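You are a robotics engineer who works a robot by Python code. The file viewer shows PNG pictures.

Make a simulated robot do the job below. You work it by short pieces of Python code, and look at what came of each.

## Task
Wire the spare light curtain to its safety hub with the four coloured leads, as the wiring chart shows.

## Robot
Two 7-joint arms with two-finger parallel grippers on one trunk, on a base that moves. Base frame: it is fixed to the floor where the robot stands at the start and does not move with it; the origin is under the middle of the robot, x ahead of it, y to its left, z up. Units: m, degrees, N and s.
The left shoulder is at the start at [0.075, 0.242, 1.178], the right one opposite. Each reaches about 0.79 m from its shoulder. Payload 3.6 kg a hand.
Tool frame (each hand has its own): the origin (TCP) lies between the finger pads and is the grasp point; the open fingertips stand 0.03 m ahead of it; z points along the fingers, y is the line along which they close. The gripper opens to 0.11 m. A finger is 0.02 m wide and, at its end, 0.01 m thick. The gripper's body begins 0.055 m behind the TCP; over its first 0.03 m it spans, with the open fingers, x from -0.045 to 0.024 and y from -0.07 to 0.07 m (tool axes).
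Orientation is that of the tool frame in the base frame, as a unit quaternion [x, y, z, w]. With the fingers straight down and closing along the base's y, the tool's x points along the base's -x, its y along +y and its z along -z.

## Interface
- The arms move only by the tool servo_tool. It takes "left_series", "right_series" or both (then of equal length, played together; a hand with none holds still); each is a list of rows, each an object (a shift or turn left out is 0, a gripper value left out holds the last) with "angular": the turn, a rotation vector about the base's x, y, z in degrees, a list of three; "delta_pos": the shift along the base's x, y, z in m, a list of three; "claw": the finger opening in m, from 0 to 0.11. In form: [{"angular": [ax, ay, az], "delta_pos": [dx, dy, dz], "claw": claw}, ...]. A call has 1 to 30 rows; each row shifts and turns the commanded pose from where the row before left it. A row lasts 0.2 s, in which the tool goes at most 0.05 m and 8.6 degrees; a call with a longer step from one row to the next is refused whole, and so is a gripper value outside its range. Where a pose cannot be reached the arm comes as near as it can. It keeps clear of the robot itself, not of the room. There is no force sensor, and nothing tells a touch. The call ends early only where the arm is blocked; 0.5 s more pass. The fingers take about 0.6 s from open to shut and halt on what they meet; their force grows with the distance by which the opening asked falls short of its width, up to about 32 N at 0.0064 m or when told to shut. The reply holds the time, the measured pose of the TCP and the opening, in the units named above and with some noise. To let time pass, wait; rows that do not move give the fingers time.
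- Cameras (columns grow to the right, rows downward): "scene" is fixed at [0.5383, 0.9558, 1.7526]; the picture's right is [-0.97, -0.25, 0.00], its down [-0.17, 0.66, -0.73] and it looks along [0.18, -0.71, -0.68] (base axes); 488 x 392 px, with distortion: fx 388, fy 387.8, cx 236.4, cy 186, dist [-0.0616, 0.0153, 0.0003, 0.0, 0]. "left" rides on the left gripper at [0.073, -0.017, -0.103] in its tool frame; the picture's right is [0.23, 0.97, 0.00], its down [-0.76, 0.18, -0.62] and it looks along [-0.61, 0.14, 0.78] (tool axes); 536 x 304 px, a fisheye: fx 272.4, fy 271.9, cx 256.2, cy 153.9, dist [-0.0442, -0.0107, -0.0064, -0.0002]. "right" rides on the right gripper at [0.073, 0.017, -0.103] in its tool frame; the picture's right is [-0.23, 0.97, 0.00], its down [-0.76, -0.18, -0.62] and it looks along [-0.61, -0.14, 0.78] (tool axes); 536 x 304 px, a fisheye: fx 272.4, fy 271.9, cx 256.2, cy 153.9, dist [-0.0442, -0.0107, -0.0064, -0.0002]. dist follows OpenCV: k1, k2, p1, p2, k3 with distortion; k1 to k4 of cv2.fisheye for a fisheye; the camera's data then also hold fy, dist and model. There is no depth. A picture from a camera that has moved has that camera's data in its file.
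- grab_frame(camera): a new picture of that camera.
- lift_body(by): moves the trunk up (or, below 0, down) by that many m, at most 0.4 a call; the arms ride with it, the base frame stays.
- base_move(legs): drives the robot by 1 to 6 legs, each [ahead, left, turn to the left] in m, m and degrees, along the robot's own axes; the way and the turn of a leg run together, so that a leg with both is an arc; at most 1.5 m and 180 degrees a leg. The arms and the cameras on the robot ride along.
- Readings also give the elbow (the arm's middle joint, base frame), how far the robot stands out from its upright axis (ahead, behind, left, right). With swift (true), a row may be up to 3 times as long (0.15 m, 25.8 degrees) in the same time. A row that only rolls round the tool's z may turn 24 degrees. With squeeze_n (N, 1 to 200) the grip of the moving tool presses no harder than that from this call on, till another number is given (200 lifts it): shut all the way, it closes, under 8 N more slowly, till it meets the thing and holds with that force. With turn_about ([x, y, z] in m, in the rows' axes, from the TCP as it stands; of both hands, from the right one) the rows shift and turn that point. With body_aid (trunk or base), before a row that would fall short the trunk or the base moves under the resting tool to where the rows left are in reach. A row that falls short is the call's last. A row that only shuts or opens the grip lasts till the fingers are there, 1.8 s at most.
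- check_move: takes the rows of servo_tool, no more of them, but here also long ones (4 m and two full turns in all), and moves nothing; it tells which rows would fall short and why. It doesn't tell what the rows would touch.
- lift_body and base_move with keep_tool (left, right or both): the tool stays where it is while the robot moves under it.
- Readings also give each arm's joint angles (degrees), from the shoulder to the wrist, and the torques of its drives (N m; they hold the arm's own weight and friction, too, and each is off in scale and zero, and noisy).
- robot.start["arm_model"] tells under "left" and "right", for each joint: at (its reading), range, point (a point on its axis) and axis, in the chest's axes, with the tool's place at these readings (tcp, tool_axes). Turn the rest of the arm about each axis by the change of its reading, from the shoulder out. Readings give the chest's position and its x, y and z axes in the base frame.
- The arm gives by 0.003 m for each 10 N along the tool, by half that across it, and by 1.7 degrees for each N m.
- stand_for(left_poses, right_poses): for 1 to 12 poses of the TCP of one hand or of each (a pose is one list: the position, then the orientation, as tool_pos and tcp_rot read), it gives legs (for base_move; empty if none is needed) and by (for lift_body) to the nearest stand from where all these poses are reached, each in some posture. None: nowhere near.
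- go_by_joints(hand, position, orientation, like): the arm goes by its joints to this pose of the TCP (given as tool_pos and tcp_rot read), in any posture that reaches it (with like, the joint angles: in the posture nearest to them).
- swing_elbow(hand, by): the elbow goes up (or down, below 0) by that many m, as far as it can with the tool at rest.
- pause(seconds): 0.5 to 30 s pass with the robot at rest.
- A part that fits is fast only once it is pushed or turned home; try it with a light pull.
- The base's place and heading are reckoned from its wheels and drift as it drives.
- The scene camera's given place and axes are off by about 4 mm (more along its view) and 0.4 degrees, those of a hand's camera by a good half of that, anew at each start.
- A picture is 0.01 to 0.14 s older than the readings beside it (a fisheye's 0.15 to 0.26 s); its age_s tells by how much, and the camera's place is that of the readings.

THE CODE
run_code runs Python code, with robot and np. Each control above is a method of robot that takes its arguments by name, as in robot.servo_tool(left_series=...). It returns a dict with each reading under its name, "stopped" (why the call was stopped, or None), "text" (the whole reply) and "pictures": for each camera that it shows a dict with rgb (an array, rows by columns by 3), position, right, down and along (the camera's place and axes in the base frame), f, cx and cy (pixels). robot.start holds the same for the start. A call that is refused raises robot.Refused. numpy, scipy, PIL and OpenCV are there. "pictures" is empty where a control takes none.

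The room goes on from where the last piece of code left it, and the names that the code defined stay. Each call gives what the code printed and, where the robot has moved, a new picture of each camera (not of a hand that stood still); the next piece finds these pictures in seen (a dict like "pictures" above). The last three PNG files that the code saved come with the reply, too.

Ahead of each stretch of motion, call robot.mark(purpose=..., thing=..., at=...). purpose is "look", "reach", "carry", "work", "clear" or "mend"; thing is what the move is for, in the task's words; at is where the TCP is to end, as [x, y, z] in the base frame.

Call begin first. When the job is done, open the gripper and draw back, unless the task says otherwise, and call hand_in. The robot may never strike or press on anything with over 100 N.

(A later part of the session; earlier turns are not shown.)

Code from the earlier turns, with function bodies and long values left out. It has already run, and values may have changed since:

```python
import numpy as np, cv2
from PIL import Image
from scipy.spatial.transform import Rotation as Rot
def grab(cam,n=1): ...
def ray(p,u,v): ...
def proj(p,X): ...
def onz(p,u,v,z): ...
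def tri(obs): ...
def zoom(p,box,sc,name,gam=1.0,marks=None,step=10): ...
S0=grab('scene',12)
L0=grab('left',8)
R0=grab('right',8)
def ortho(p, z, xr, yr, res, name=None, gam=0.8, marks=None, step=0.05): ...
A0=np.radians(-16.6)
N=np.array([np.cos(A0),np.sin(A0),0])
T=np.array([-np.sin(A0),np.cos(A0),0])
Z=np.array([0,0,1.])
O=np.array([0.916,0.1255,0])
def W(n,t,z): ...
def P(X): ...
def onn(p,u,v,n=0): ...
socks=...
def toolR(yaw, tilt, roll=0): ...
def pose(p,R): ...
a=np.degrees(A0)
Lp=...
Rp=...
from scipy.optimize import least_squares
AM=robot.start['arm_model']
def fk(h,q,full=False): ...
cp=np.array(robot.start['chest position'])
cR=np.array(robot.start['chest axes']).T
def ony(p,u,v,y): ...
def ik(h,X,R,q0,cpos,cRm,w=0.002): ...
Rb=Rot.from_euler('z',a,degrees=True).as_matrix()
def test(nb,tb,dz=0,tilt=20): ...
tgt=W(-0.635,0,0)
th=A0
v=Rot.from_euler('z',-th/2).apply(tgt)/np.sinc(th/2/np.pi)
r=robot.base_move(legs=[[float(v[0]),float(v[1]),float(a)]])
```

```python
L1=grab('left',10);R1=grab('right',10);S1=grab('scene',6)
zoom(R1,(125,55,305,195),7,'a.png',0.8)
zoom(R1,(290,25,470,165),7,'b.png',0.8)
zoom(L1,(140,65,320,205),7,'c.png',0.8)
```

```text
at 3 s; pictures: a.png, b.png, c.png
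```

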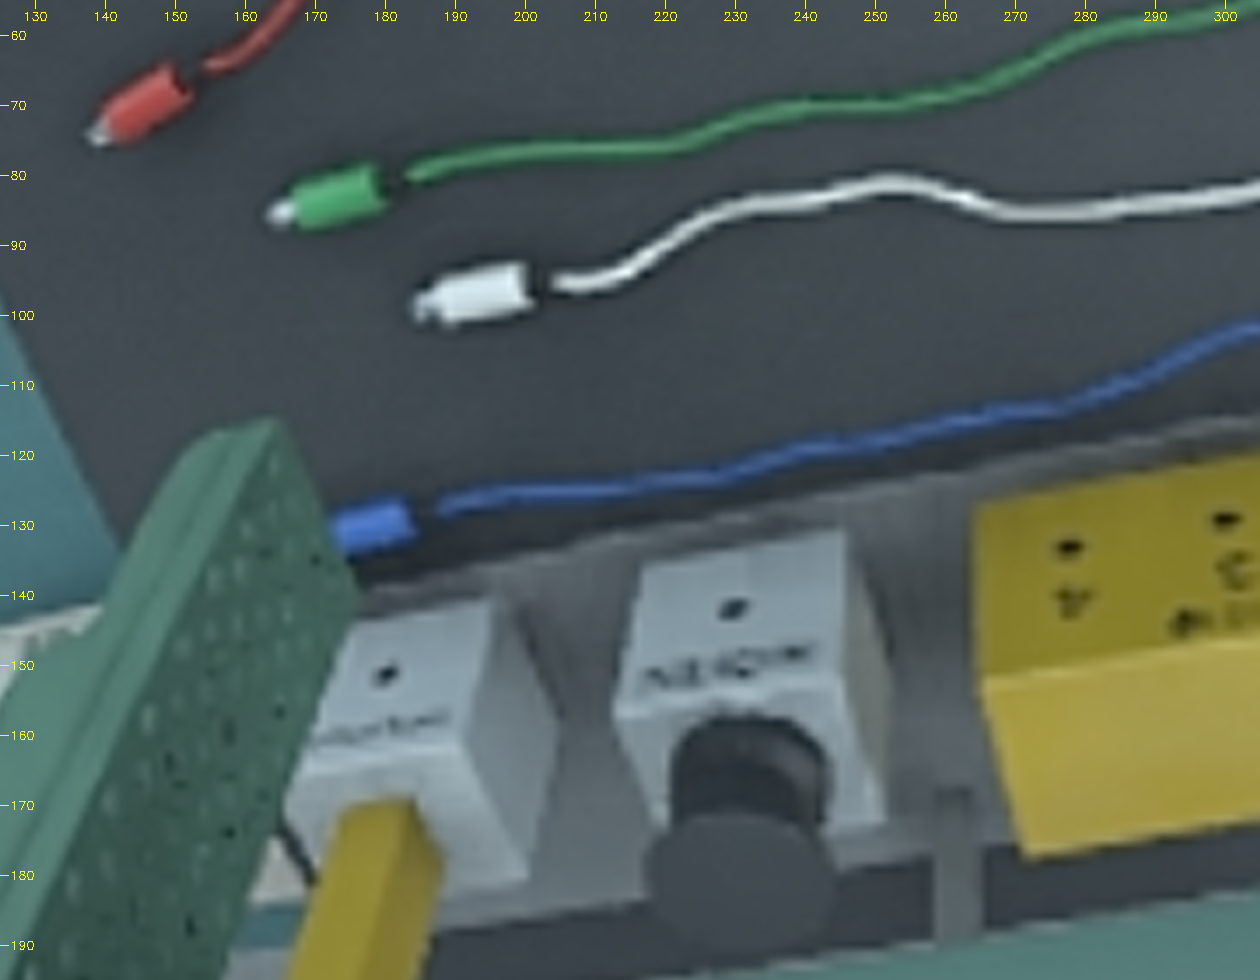

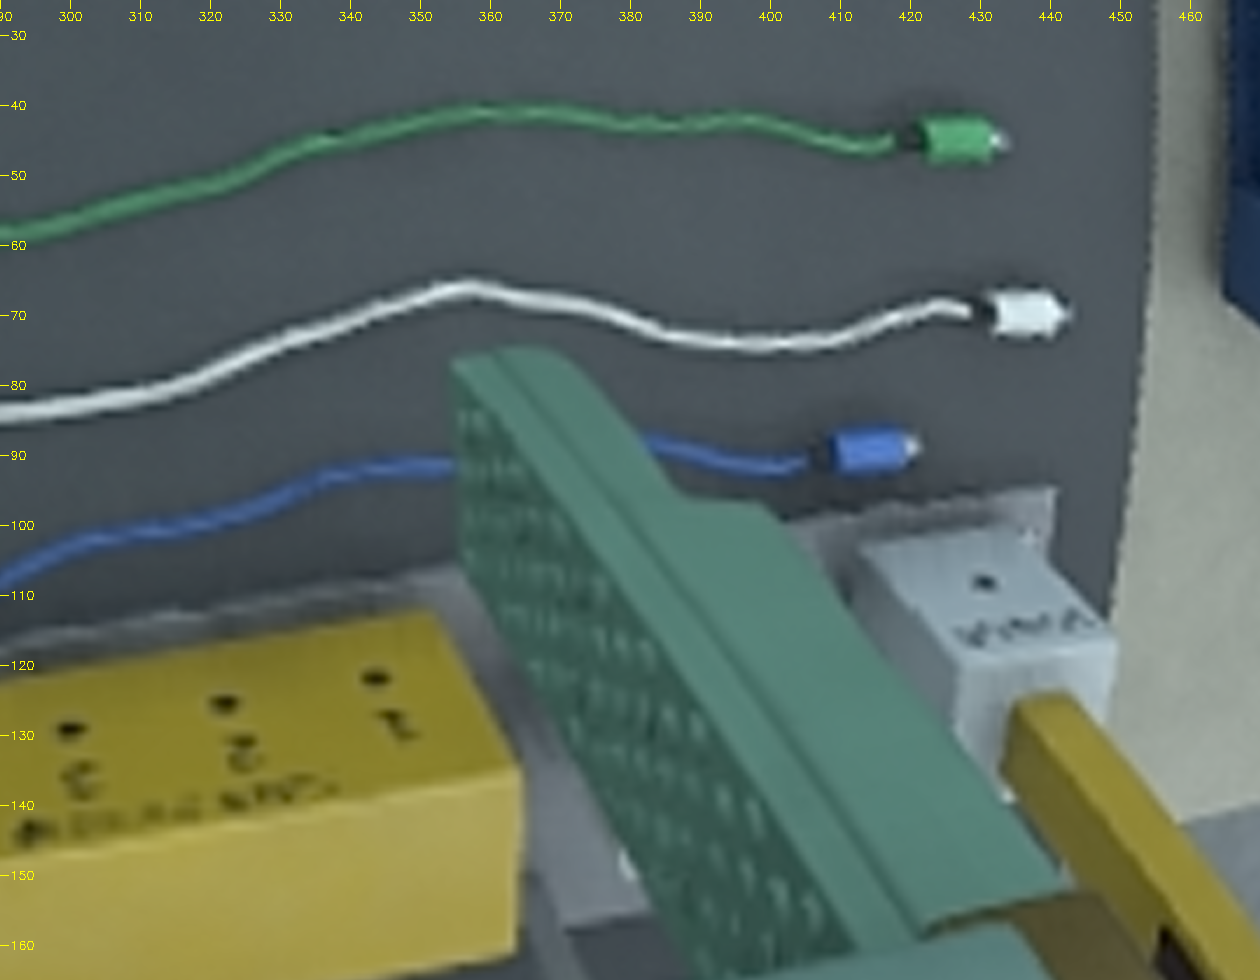

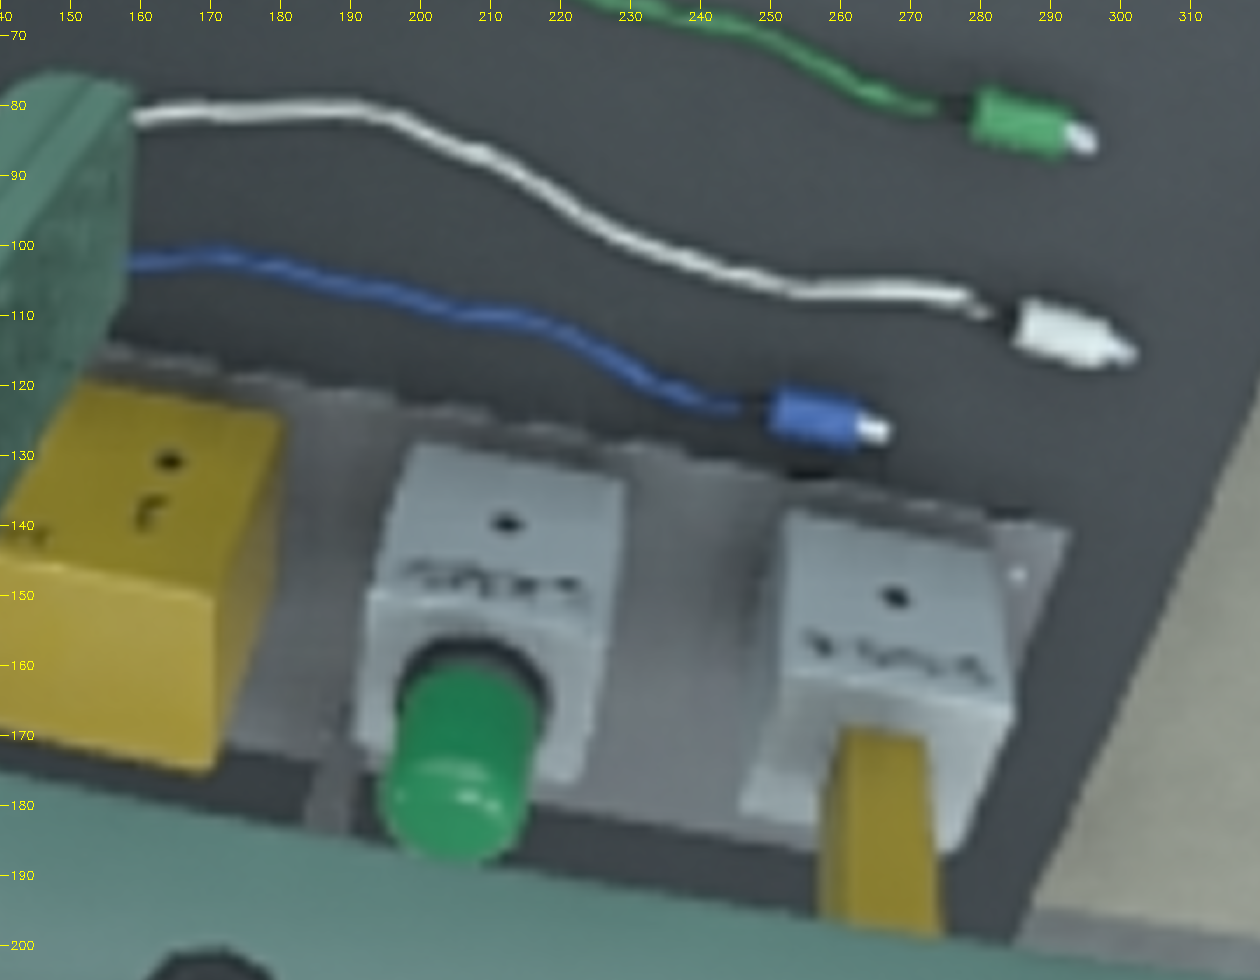

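```python
def blob(p,u,v,r=4):
    g=p['rgb'].mean(2);u0,v0=int(round(u)),int(round(v))
    w=g[v0-r:v0+r+1,u0-r:u0+r+1];bg=np.percentile(w,75);d=np.clip(bg-w-0.2*(bg-w.min()),0,None)
    yy,xx=np.mgrid[v0-r:v0+r+1,u0-r:u0+r+1]
    return float((d*xx).sum()/d.sum()),float((d*yy).sum()/d.sum())
obsR1=dict(pR=(180.2,151.2),horn=(229.8,141.8),h4=(277.7,133.1),h3=(300,129.1),h2=(322.1,125.4),h1=(343.7,121.9),pL=(430.7,108.1))
obsL1=dict(h1=(164.3,130.7),lamp=(212.4,139.8),pL=(267.9,150.2))
obsR1={k:blob(R1,*v,3) for k,v in obsR1.items()};obsL1={k:blob(L1,*v,3) for k,v in obsL1.items()}
socks['pL']=socks.pop('recv');socks['pR']=socks.pop('send')
socks={k:blob(S0,*v,3) for k,v in socks.items()}
for k in('h1','pL'): X,e=tri([(R1,*obsR1[k]),(L1,*obsL1[k])]);print(k,P(X),e)
for k in obsR1: X,e=tri([(R1,*obsR1[k]),(S0,*socks[k])]);print(k,P(X),e, P(onz(R1,*obsR1[k],0.87)))
for k in obsL1: X,e=tri([(L1,*obsL1[k]),(S0,*socks[k])]);print(k,P(X),e, P(onz(L1,*obsL1[k],0.87)))
def face(p,t0,t1,z0,z1,res,n=0,norm=True):
    ts=np.arange(t1,t0,-res);zs=np.arange(z1,z0,-res);Zz,Tt=np.meshgrid(zs,ts,indexing='ij')
    X=O+n*N+Tt.reshape(-1,1)*T+Zz.reshape(-1,1)*Z
    uv=proj(p,X).reshape(Zz.shape+(2,)).astype(np.float32)
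    o=cv2.remap(p['rgb'].astype(np.float32),uv[...,0],uv[...,1],cv2.INTER_CUBIC)
    if norm:o=(o-o.min())/(o.max()-o.min())*255
    return np.clip(o,0,255).astype(np.uint8)
rows=[np.hstack([face(p,t-0.05,t+0.05,0.85,0.93,0.0003) for t in(0.333,-0.338)]) for p in(S0,L1,R1)]
Image.fromarray(np.vstack(rows)).save('a.png')
zoom(L1,(10,20,130,170),7,'b.png',0.8)
```

```text
h1 [0.0003 0.0875 0.8693] [array([0.1, 0.3]), array([ 0. , -0.3])]
pL [0.0045 0.3414 0.8686] [array([-0., -0.]), array([-0., -0.])]
pR [-0.0136 -0.3179  0.8856] [array([0.4, 1.6]), array([0.8, 0.8])] [-0.0081 -0.3252  0.87  ]
horn [-0.0106 -0.1888  0.882 ] [array([0.2, 1. ]), array([0.5, 0.5])] [-0.0055 -0.1919  0.87  ]
h4 [-0.0091 -0.0731  0.8807] [array([0.1, 0.6]), array([0.3, 0.3])] [-0.0036 -0.0738  0.87  ]
h3 [-0.0083 -0.0203  0.8801] [array([0.1, 0.5]), array([0.3, 0.2])] [-0.0029 -0.02    0.87  ]
h2 [-0.0072  0.0325  0.8793] [array([0.1, 0.3]), array([0.2, 0.2])] [-0.0018  0.0337  0.87  ]
h1 [-0.0067  0.0852  0.8788] [array([0. , 0.2]), array([0.1, 0.1])] [-0.0011  0.0872  0.87  ]
pL [-0.0029  0.335   0.877 ] [array([-0.1, -0.5]), array([-0.3, -0.3])] [0.0035 0.3404 0.87  ]
h1 [-0.0143  0.0932  0.8907] [array([-0.,  0.]), array([0., 0.])] [0.0009 0.0877 0.87  ]
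lamp [-0.0109  0.207   0.8868] [array([ 0. , -0.1]), array([-0.1, -0.1])] [0.0019 0.2063 0.87  ]
pL [-0.0083  0.3379  0.8843] [array([ 0.1, -0.4]), array([-0.2, -0.3])] [0.0034 0.3411 0.87  ]
at 3 s; pictures: a.png, b.png
```

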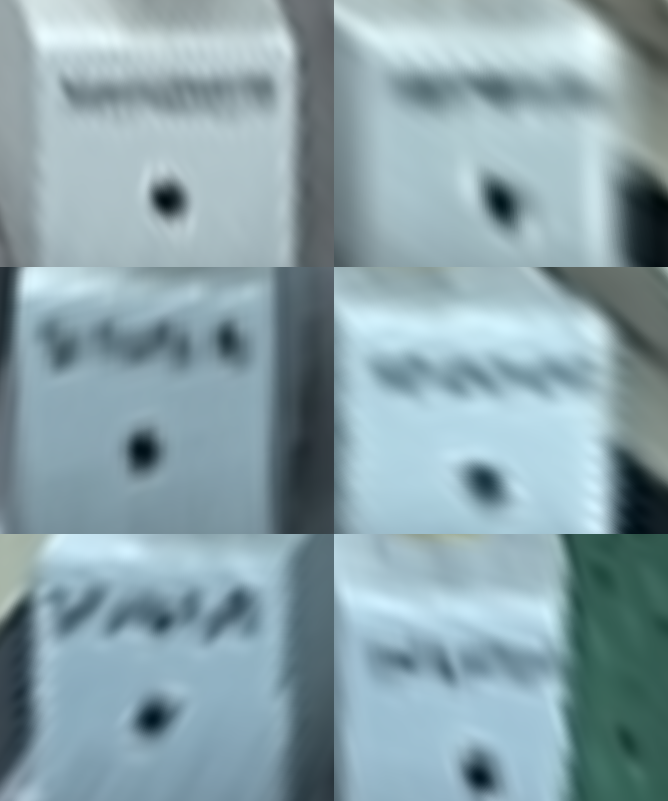

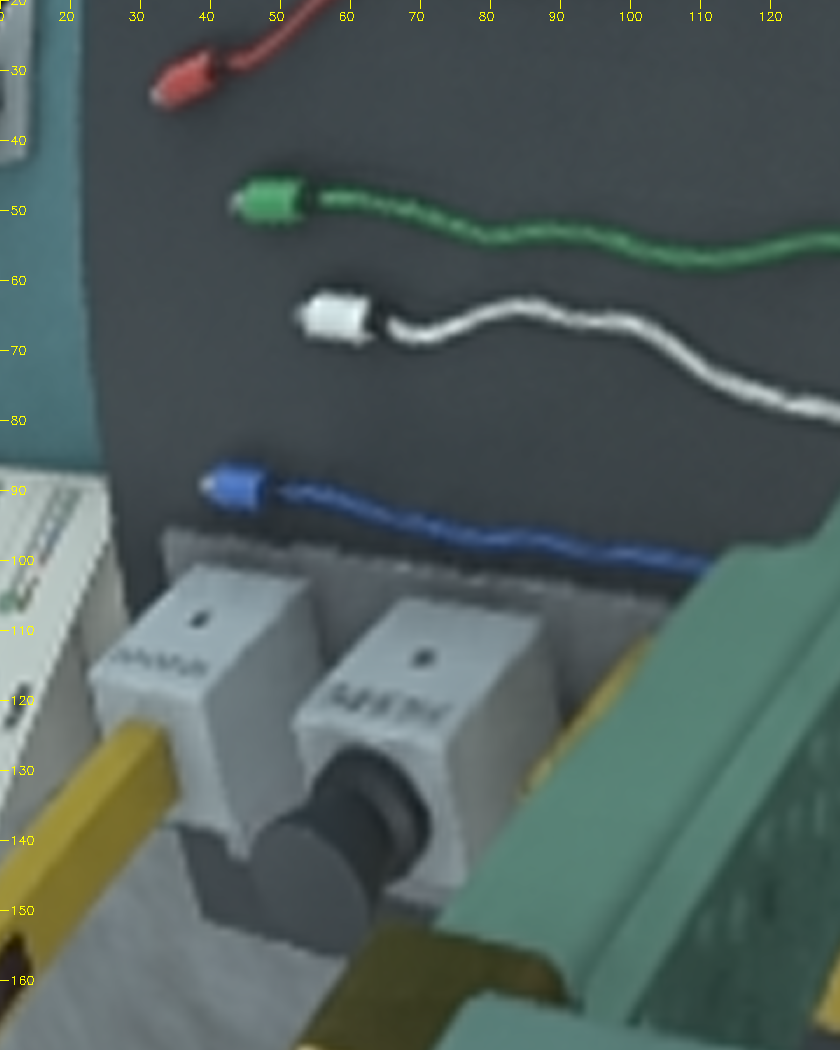

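```python
last=r
def toolcam(h):
    p=robot.start['pictures'][h];R=Rot.from_quat(robot.start[h+'_tcp_rot']);X=np.array(robot.start[h+'_tool_pos'])
    q=dict(p);q['position']=R.inv().apply(p['position']-X)
    for k in('right','down','along'):q[k]=R.inv().apply(p[k])
    return q
for h in('left','right'):
    q=toolcam(h);print(h,q['position'],q['right'],q['down'],q['along'])
print(robot.grab_frame(camera='left').keys())
qR=toolcam('right');qL=toolcam('left')
for uv in((92,211),(437,158),(265,190),(78,258),(461,212)): print('body',uv,onz(qR,*uv,-0.055))
for uv in((354.5,76.2),(355.5,105),(164.5,115),(176,140.5),(369,75)): print('tip',uv,onz(qR,*uv,0.03))
pl={}
for k,(l,rr) in dict(bL=((256.5,124.7),(414,89.3)),wL=((291.3,112.7),(436.5,69.7)),gL=((285.8,82.6),(427.3,45)),bR=((44,89.6),(178,130.5)),wR=((58,65),(194,97)),gR=((49,48.7),(173.3,83.3)),rR=((36.8,30.8),(146,69.7))).items():
    X,e=tri([(L1,*l),(R1,*rr)]);pl[k]=X;print(k,P(X),e)
for k,(l,rr) in dict(pLtopL=((284.5,166),(449,116.5)),pLtopR=((251.5,160),(427,118.5)),pLbotR=((252,138),(413,103)),hubTL=((170.3,150),(364,135)),hubBL=((180.3,124.3),(351.5,112.3)),plate=((292.7,141),(440.5,94.5)),pRtopL=((40,118.5),(190.5,162)),hornTL=((74,126.5),(245.5,153))).items():
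    X,e=tri([(L1,*l),(R1,*rr)]);print(k,P(X),e)
zoom(S1,(190,20,330,190),7,'a.png',0.7)
```

```text
left [ 0.0722 -0.0163 -0.1036] [0.2256 0.9742 0.0004] [-0.7631  0.1769 -0.6216] [-0.6057  0.14    0.7833]
right [ 0.071   0.0166 -0.1024] [-0.226   0.9742  0.0013] [-0.7605 -0.1754 -0.6252] [-0.6088 -0.1424  0.7804]
dict_keys(['stopped', 'text', 'taken', 'pictures'])
body (92, 211) [ 0.0226 -0.0511 -0.055 ]
body (437, 158) [ 0.0215  0.056  -0.055 ]
body (265, 190) [ 0.0222  0.0074 -0.055 ]
body (78, 258) [-0.0102 -0.0924 -0.055 ]
body (461, 212) [-0.012   0.0789 -0.055 ]
tip (354.5, 76.2) [0.0085 0.0566 0.03  ]
tip (355.5, 105) [-0.0099  0.0563  0.03  ]
tip (164.5, 115) [ 0.0084 -0.0533  0.03  ]
tip (176, 140.5) [-0.0107 -0.0536  0.03  ]
tip (369, 75) [0.0081 0.0654 0.03  ]
bL [-0.0371  0.3038  0.8305] [array([-0. , -0.1]), array([0. , 0.1])]
wL [-0.0906  0.3751  0.8353] [array([-0. ,  0.2]), array([-0. , -0.1])]
gL [-0.1618  0.3415  0.8357] [array([-0.1,  0.2]), array([-0.1, -0.2])]
bR [-0.0469 -0.3243  0.8321] [array([ 0. , -0.4]), array([0.1, 0.4])]
wR [-0.1296 -0.246   0.8382] [array([ 0. , -0.2]), array([0.1, 0.2])]
gR [-0.1758 -0.2837  0.8337] [array([ 0. , -0.3]), array([0.1, 0.4])]
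rR [-0.2319 -0.3341  0.8378] [array([ 0. , -0.1]), array([0. , 0.1])]
pLtopL [0.0106 0.3816 0.9097] [array([-0. ,  0.1]), array([-0. , -0.1])]
pLtopR [0.0027 0.3016 0.9151] [array([ 0. , -0.8]), array([0.2, 0.7])]
pLbotR [0.0022 0.3012 0.8335] [array([-0. ,  0.1]), array([-0. , -0.1])]
hubTL [0.0024 0.1195 0.932 ] [array([ 0. , -0.4]), array([0.1, 0.4])]
hubBL [0.0007 0.1189 0.8316] [array([-0. ,  0.1]), array([-0., -0.])]
plate [-0.0058  0.4059  0.8241] [array([-0., -0.]), array([-0.,  0.])]
pRtopL [ 0.0055 -0.2945  0.9038] [array([-0. ,  0.3]), array([-0.1, -0.3])]
hornTL [ 0.0034 -0.1532  0.9128] [array([-0. ,  0.2]), array([-0.1, -0.2])]
at 3 s; pictures: a.png
```

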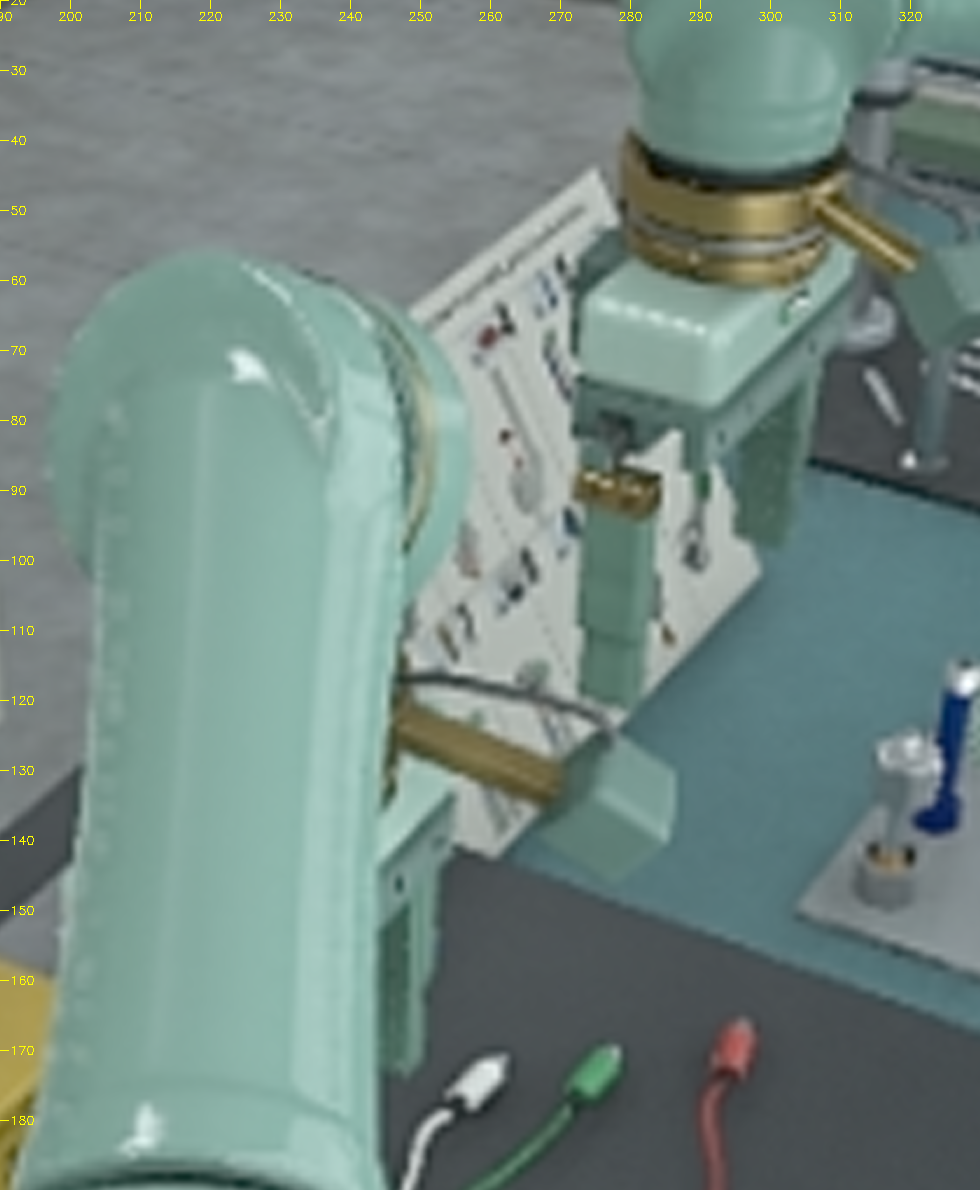

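```python
g=[robot.grab_frame(camera='left') for _ in range(6)]
print(g[0]['text'],g[0]['taken'])
for x in g: p=x['pictures']['left'];print(p['position'],p['along'],p['right'])
from scipy.spatial.transform import Slerp
def cur(h): return np.array(last[h+'_tool_pos']),Rot.from_quat(last[h+'_tcp_rot'])
def mkrows(X0,R0,wps,vmax=0.04,wmax=7.5,n=None,claw0=None,ease=True,rnd=0.03):
    # wps: list of (X,R,claw or None); one flowing path through them with rounded corners
    Xs=[np.array(X0)]+[np.array(w[0]) for w in wps];Rs=[R0]+[w[1] for w in wps]
    cl=[claw0]
    for w in wps: cl.append(w[2] if len(w)>2 and w[2] is not None else cl[-1])
    d=[max(np.linalg.norm(Xs[i+1]-Xs[i])/vmax,np.degrees((Rs[i+1]*Rs[i].inv()).magnitude())/wmax,1e-3) for i in range(len(wps))]
    s=np.r_[0,np.cumsum(d)]
    if n is None: n=int(np.ceil(s[-1]))+(2 if ease else 0)
    n=max(n,1)
    w=np.ones(n)
    if ease and n>=3: w[0]=0.5;w[-1]=0.35
    if ease and n>=5: w[-2]=0.75
    u=np.r_[0,np.cumsum(w)]/w.sum()*s[-1];u[-1]=s[-1]
    PX=np.stack([np.interp(u,s,[x[i] for x in Xs]) for i in range(3)],-1)
    PR=Slerp(s,Rot.concatenate(Rs))(np.clip(u,0,s[-1]))
    rows=[]
    for i in range(n):
        row=dict(delta_pos=[float(x) for x in PX[i+1]-PX[i]],angular=[float(x) for x in (PR[i+1]*PR[i].inv()).as_rotvec(degrees=True)])
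        if claw0 is not None and cl[-1]!=claw0: row['claw']=float(np.interp(u[i+1],s,cl))
        rows.append(row)
    return rows
ZR=dict(delta_pos=[0,0,0],angular=[0,0,0])
def play(l=None,r=None,**kw):
    global last
    if l is not None and r is not None:
        m=max(len(l),len(r));l=l+[ZR]*(m-len(l));r=r+[ZR]*(m-len(r))
    if l is not None: kw['left_series']=l
    if r is not None: kw['right_series']=r
    last=robot.servo_tool(**kw)
    print('t',last['time_s'],'stopped',last['stopped'])
    for h,x in(('left',l),('right',r)):
        if x is not None: print(h,'P',P(last[h+'_tool_pos']),'w',last[h+'_gripper_width'],'q',last[h+'_joint angles'],'tq',last[h+'_joint torques'])
    return last
wl=(W(-0.13,0.27,1.0),toolR(a+45,15),0.06);wr=(W(-0.16,-0.235,1.0),toolR(a-45,15),0.06)
l=mkrows(*cur('left'),[wl],claw0=0.11,n=11);rr=mkrows(*cur('right'),[wr],claw0=0.11,n=11)
print(robot.check_move(left_series=l,right_series=rr)['text'])
```

```text
taken 
[0.6164 0.4519 1.3866] [ 0.6207 -0.0444 -0.7828] [ 0.0681  0.9977 -0.0025]
[0.6164 0.4519 1.3866] [ 0.6207 -0.0444 -0.7828] [ 0.0681  0.9977 -0.0025]
[0.6164 0.4519 1.3866] [ 0.6207 -0.0444 -0.7828] [ 0.0681  0.9977 -0.0025]
[0.6164 0.4519 1.3866] [ 0.6207 -0.0444 -0.7828] [ 0.0681  0.9977 -0.0025]
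[0.6164 0.4519 1.3866] [ 0.6207 -0.0444 -0.7828] [ 0.0681  0.9977 -0.0025]
[0.6164 0.4519 1.3866] [ 0.6207 -0.0444 -0.7828] [ 0.0681  0.9977 -0.0025]
every row is in reach
at 3 s; pictures: scene
```

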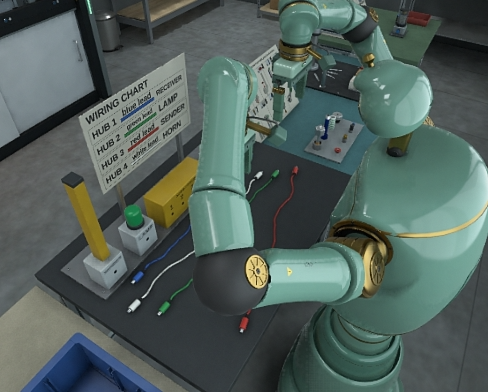

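```python
robot.mark(purpose='reach',thing="blue lead's left plug and white lead's right plug",at=[float(x) for x in wl[0]])
play(l,rr)
L2=grab('left',8);R2=grab('right',8)
rd2=last
zoom(L2,(130,20,400,220),4.5,'a.png',0.8,step=20)
zoom(R2,(130,20,400,220),4.5,'b.png',0.8,step=20)
rows=[face(L2,0.29,0.39,0.83,0.93,0.0002),face(R2,-0.375,-0.275,0.83,0.93,0.0002)]
Image.fromarray(np.hstack(rows)).save('c.png')
```

```text
t 6.5 stopped None
left P [-0.1315  0.2689  0.9989] w 0.0601 q [115.6, 50.3, -110.6, 109.5, -127.7, 99.7, -106.3] tq [14.22, -1.27, 6.84, -1.15, -0.26, -0.09, -0.08]
right P [-0.1618 -0.2393  1.0017] w 0.0603 q [114.6, 45.8, -107.9, 115.4, -128.9, 103.1, -98.7] tq [14.18, -0.72, 6.13, -1.22, -0.2, -0.05, -0.13]
at 7 s; pictures: scene, right, left, a.png, b.png, c.png
```

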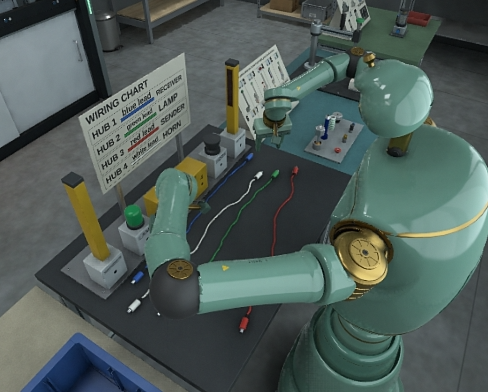

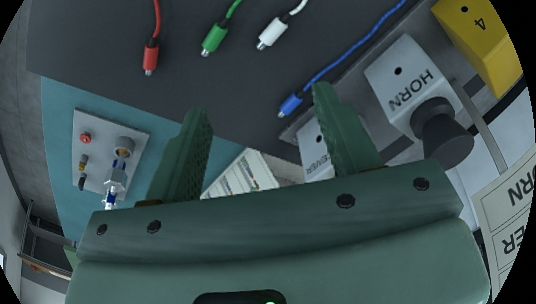

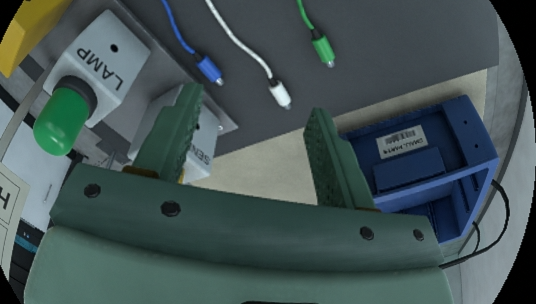

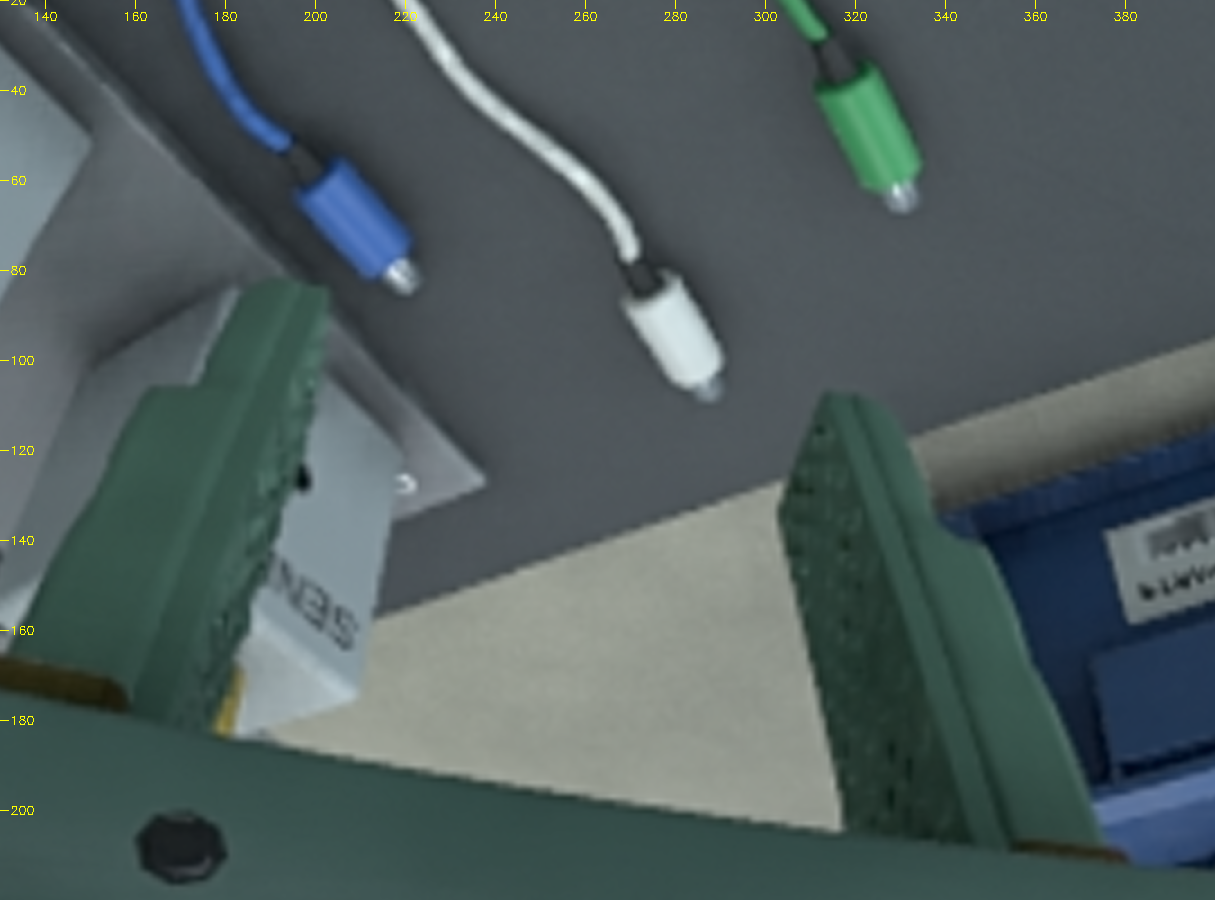

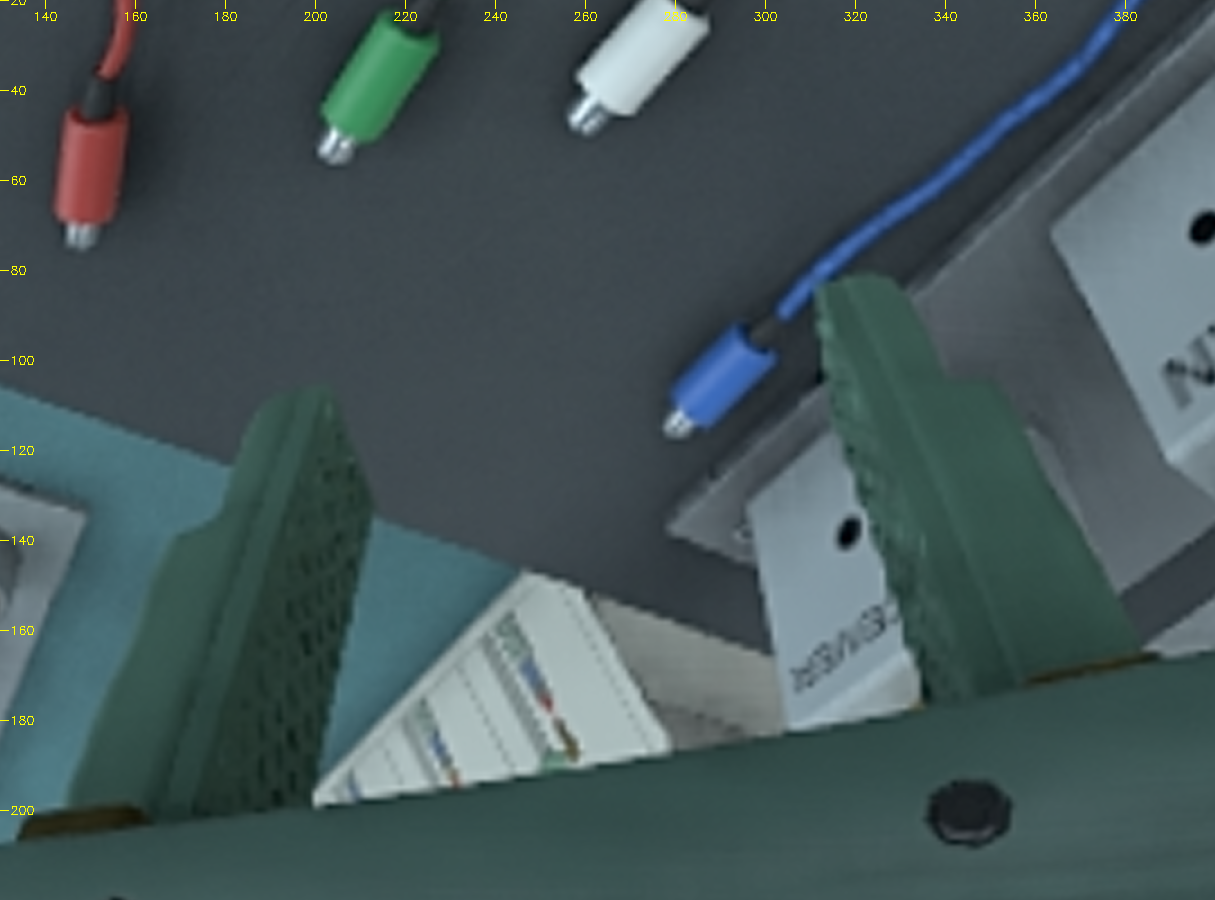

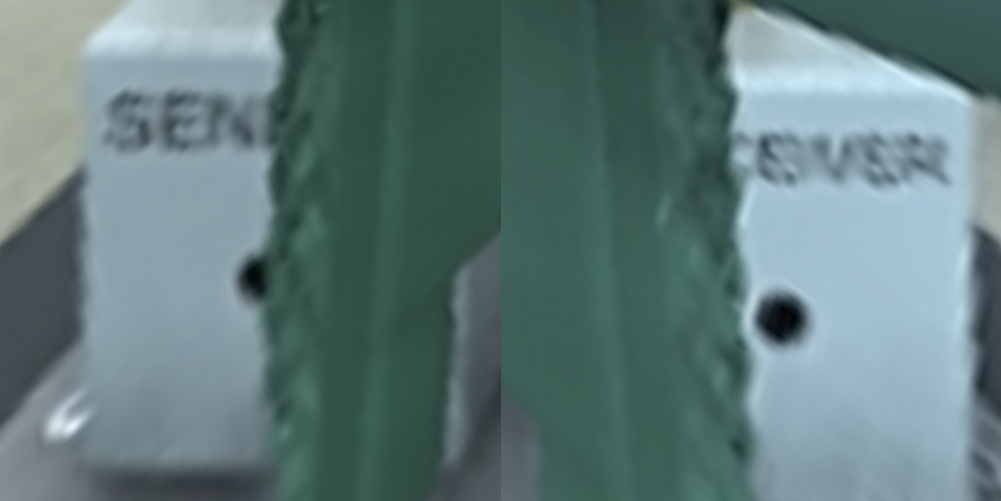

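```python
def mount(res,h,p=None):
    p=p or res['pictures'][h];R=Rot.from_quat(res[h+'_tcp_rot']);X=np.array(res[h+'_tool_pos'])
    return R.inv().apply(p['position']-X),R.inv().apply(np.array([p['right'],p['down'],p['along']])).T
for h,pp in(('left',(L0,L1,L2)),('right',(R0,R1,R2))):
    for res,p in zip((robot.start,r,rd2),pp):
        m=mount(res,h,p);print(h,m[0],m[1][:,0],m[1][:,2], 'inreply' if h in res['pictures'] else '', res['pictures'][h]['position']-p['position'] if h in res['pictures'] else '')
print(seen['left']['position'],L2['position'])
zoom(L2,(180,40,300,120),10,'a.png',0.8)
zoom(R2,(190,0,310,125),9,'b.png',0.8)
```

```text
left [ 0.0722 -0.0163 -0.1036] [0.2256 0.9742 0.0004] [-0.6057  0.14    0.7833] inreply [0. 0. 0.]
left [ 0.0742 -0.0147 -0.104 ] [0.2269 0.9739 0.0007] [-0.6078  0.141   0.7815]  
left [ 0.0725 -0.0155 -0.1033] [ 0.2267  0.9739 -0.0027] [-0.6078  0.1437  0.781 ]  
right [ 0.071   0.0166 -0.1024] [-0.226   0.9742  0.0013] [-0.6088 -0.1424  0.7804] inreply [-0.  0. -0.]
right [ 0.0733  0.0155 -0.1036] [-0.2262  0.9741  0.0013] [-0.6074 -0.1421  0.7816]  
right [ 0.0728  0.0163 -0.1031] [-0.2288  0.9735 -0.0006] [-0.608  -0.1425  0.781 ]  
[0.7892 0.3612 1.0801] [0.7892 0.3612 1.0801]
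at 7 s; pictures: a.png, b.png
```

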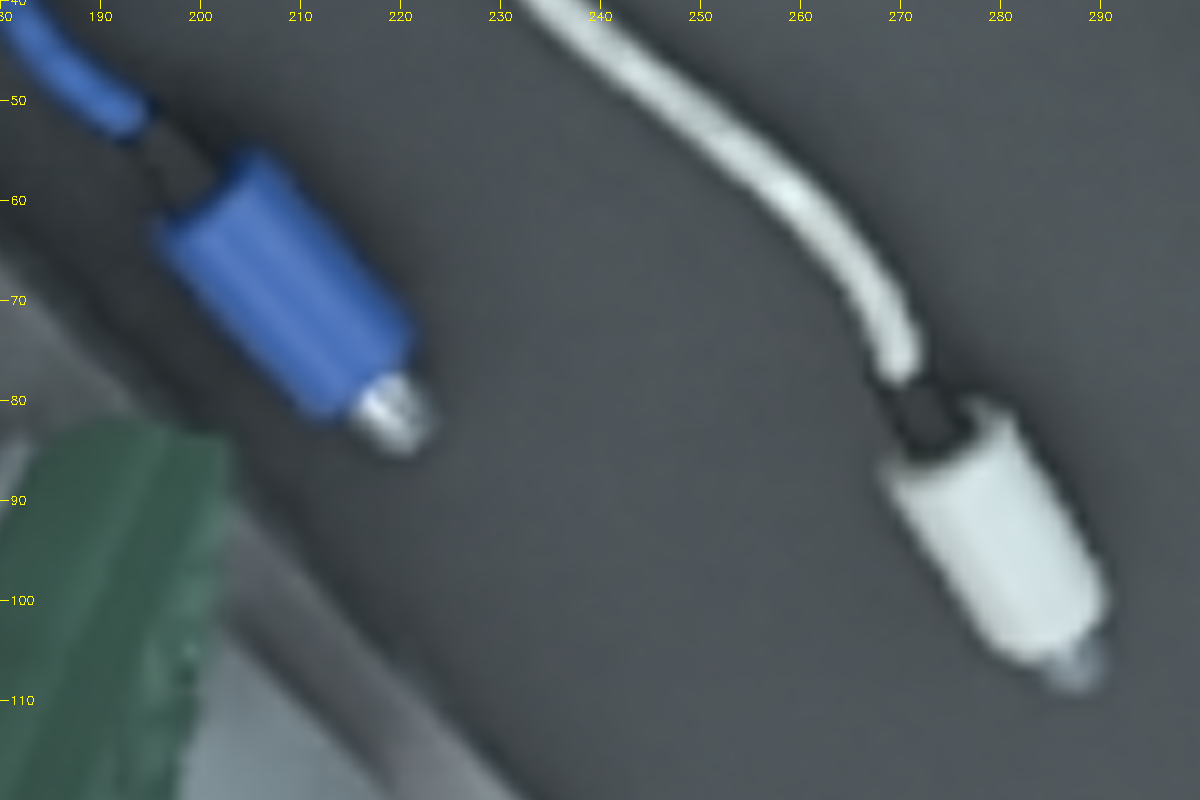

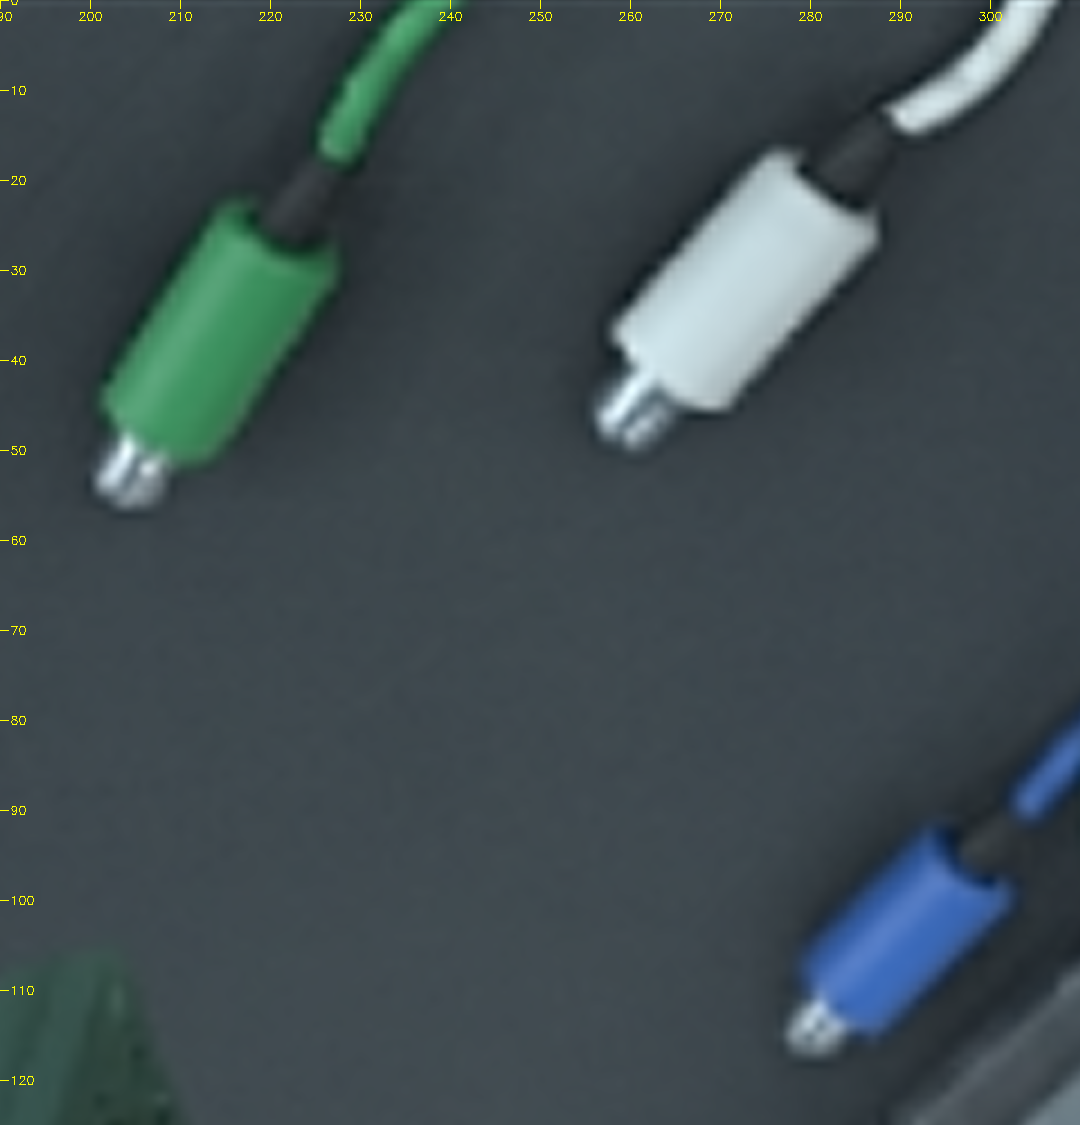

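```python
from scipy.ndimage import map_coordinates, gaussian_filter
from scipy.spatial import ConvexHull
def nominal(h):
    s=-1 if h=='left' else 1
    al=np.array([-0.6078,-0.142*s,0.7813]);al/=np.linalg.norm(al)
    ri=np.cross([0,0,1.],al);ri/=np.linalg.norm(ri)
    if ri[1]<0: ri=-ri
    return np.array([0.0729,0.0168*s,-0.103]),np.stack([ri,np.cross(al,ri),al],1)
MN={h:nominal(h) for h in('left','right')}
print(MN)
def toolpose(p,h):
    Rc=np.stack([p['right'],p['down'],p['along']],1)
    R=Rot.from_matrix(Rc@MN[h][1].T)
    return p['position']-R.apply(MN[h][0]),R
CAL={'left':np.zeros(6),'right':np.zeros(6)}
def calcam(p,h,c=None,tool=False):
    c=CAL[h] if c is None else c
    X,R=toolpose(p,h) if not tool else (np.zeros(3),Rot.identity())
    q=dict(p);q['position']=X+R.apply(MN[h][0]+c[:3])
    M=R.as_matrix()@Rot.from_rotvec(c[3:]).as_matrix()@MN[h][1]
    q['right'],q['down'],q['along']=M.T
    return q
for h,p,w in(('left',L2,wl),('right',R2,wr)):
    X,R=toolpose(p,h);print(h,P(X),(R*w[1].inv()).as_rotvec(degrees=True))
def circ(C,ax,r,m=48):
    u=np.cross(ax,[0.013,0.021,1.]);u/=np.linalg.norm(u);v=np.cross(ax,u);t=np.linspace(0,2*np.pi,m,endpoint=False)
    return C+r*(np.outer(np.cos(t),u)+np.outer(np.sin(t),v))
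def sidepts(p,C,ax,r,Lb,fr=np.linspace(-0.35,0.35,8)):
    v=C-p['position'];v=v-(v@ax)*ax;d=np.linalg.norm(v);v/=d;s=np.cross(ax,v);sn=r/d;cs=np.sqrt(1-sn*sn)
    pts=[];nr=[]
    for sg in(1,-1):
        o=sg*s*cs-v*sn
        for f in fr: pts.append(C+f*Lb*ax+r*o);nr.append(o)
    return pts,nr,v,s
def plugpts(p,C,ax,r,Lb):
    pts,nr,v,s=sidepts(p,C,ax,r,Lb)
    for e in(1,-1):
        for th in np.radians([-58,-48,48,58] if (e*ax)@(C-p['position'])>-0.02 else [-25,0,25]):
            pts.append(C+e*Lb/2*ax+r*(-v*np.cos(th)+s*np.sin(th)));nr.append(e*ax)
    return np.array(pts),np.array(nr)
def chan(p,col):
    I=p['rgb'].astype(float)
    return {'b':I[...,2]-I[...,0],'g':I[...,1]-0.5*(I[...,0]+I[...,2]),'r':I[...,0]-0.5*(I[...,1]+I[...,2]),'w':I.mean(2)}[col]
def edges(p,col,pts,nr,rng=3):
    I=chan(p,col);uv=proj(p,pts);d=proj(p,pts+1e-4*nr)-uv;d/=np.linalg.norm(d,axis=1)[:,None]
    s=np.arange(-rng,rng+.01,0.1);out=[]
    for q,n_ in zip(uv,d):
        pr=map_coordinates(I,[q[1]+s*n_[1],q[0]+s*n_[0]],order=3,mode='nearest');g=-np.gradient(pr);i=np.argmax(g)
        w=np.clip(g-0.5*g[i],0,None)*(abs(s-s[i])<1.5);out.append(q+n_*(w@s)/max(w.sum(),1e-9))
    return np.array(out),d
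def axy(yaw,pitch=0): 
    y=np.radians(yaw+a);pi=np.radians(pitch);return np.array([np.cos(y)*np.cos(pi),np.sin(y)*np.cos(pi),np.sin(pi)])
c1=dict(bL=(208.5,69),wL=(279.7,94),gL=(323,48),bR=(290.5,104),wR=(273,30.8),gR=(214.5,36.3),rR=(151,56.5))
o1=dict(bL=((256.5,124.7),(414,89.3)),wL=((291.3,112.7),(436.5,69.7)),gL=((285.8,82.6),(427.3,45)),bR=((44,89.6),(178,130.5)),wR=((58,65),(194,97)),gR=((49,48.7),(173.3,83.3)),rR=((36.8,30.8),(146,69.7)))
for k in c1:
    X,e=tri([(L1,*o1[k][0]),(R1,*o1[k][1]),(L2 if k[1]=='L' else R2,*c1[k])]);pl[k]=X;print(k,P(X),e)
obsL2=dict(lamp=blob(L2,114.5,48,6));obsR2=dict(pR=blob(R2,318.3,138.4,4),horn=blob(R2,397.5,70.7,6),h4=blob(R2,464.5,9,6))
print(obsL2,obsR2)
obsL1['pR']=blob(L1,38.6,108.3,3);obsL1['horn']=blob(L1,70.5,113.8,3)
for k in('lamp','pR','horn','h4'):
    X,e=tri([(p,*o[k]) for p,o in((L1,obsL1),(R1,obsR1),(L2,obsL2),(R2,obsR2)) if k in o]);print(k,P(X),e)
```

```text
{'left': (array([ 0.0729, -0.0168, -0.103 ]), array([[ 0.2275, -0.7608, -0.6078],
       [ 0.9738,  0.1777,  0.142 ],
       [-0.    , -0.6242,  0.7813]])), 'right': (array([ 0.0729,  0.0168, -0.103 ]), array([[-0.2275, -0.7608, -0.6078],
       [ 0.9738, -0.1777, -0.142 ],
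       [-0.    , -0.6242,  0.7813]]))}
left [-0.1323  0.2702  0.9993] [0.001  0.1088 0.0754]
right [-0.1621 -0.2398  1.0019] [0.0322 0.0942 0.1661]
bL [-0.0366  0.3037  0.83  ] [array([-0.1, -0. ]), array([-0.1,  0.1]), array([0.6, 0.1])]
wL [-0.0887  0.3762  0.8321] [array([0. , 0.2]), array([-0.4, -0. ]), array([0.8, 0.4])]
gL [-0.16    0.3424  0.8309] [array([-0.1,  0.2]), array([-0.8, -0.2]), array([1. , 1.6])]
bR [-0.0471 -0.3237  0.8333] [array([-0.1, -0.2]), array([0.2, 0.5]), array([-0.5, -0.6])]
wR [-0.1273 -0.2482  0.8355] [array([0. , 0.2]), array([-0.3,  0.8]), array([-1.3, -1.9])]
gR [-0.1735 -0.2864  0.83  ] [array([ 0.2, -0. ]), array([-0.1,  0.9]), array([-1.5, -1.1])]
rR [-0.2276 -0.3424  0.8268] [array([0.6, 0.3]), array([-0.5,  1.1]), array([-2.4, -1. ])]
{'lamp': (113.7714935742348, 47.84381728186803)} {'pR': (318.5575921756262, 138.35290599493388), 'horn': (397.71202217089194, 70.56962720336256), 'h4': (464.08849450213665, 8.773969180922633)}
lamp [0.0011 0.206  0.8717] [array([-0.2,  0.1]), array([ 0.4, -0. ])]
pR [-0.008  -0.3241  0.8733] [array([-0.1, -0.5]), array([0.1, 0.8]), array([ 0.2, -0.8])]
horn [-0.0026 -0.1935  0.8691] [array([-0.1, -0.3]), array([-0.2,  0.9]), array([-0. , -1.7])]
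h4 [ 0.0001 -0.0752  0.8678] [array([-0.3,  0.9]), array([-0.6, -1.9])]
at 7 s; pictures: none, as the robot has not moved
```

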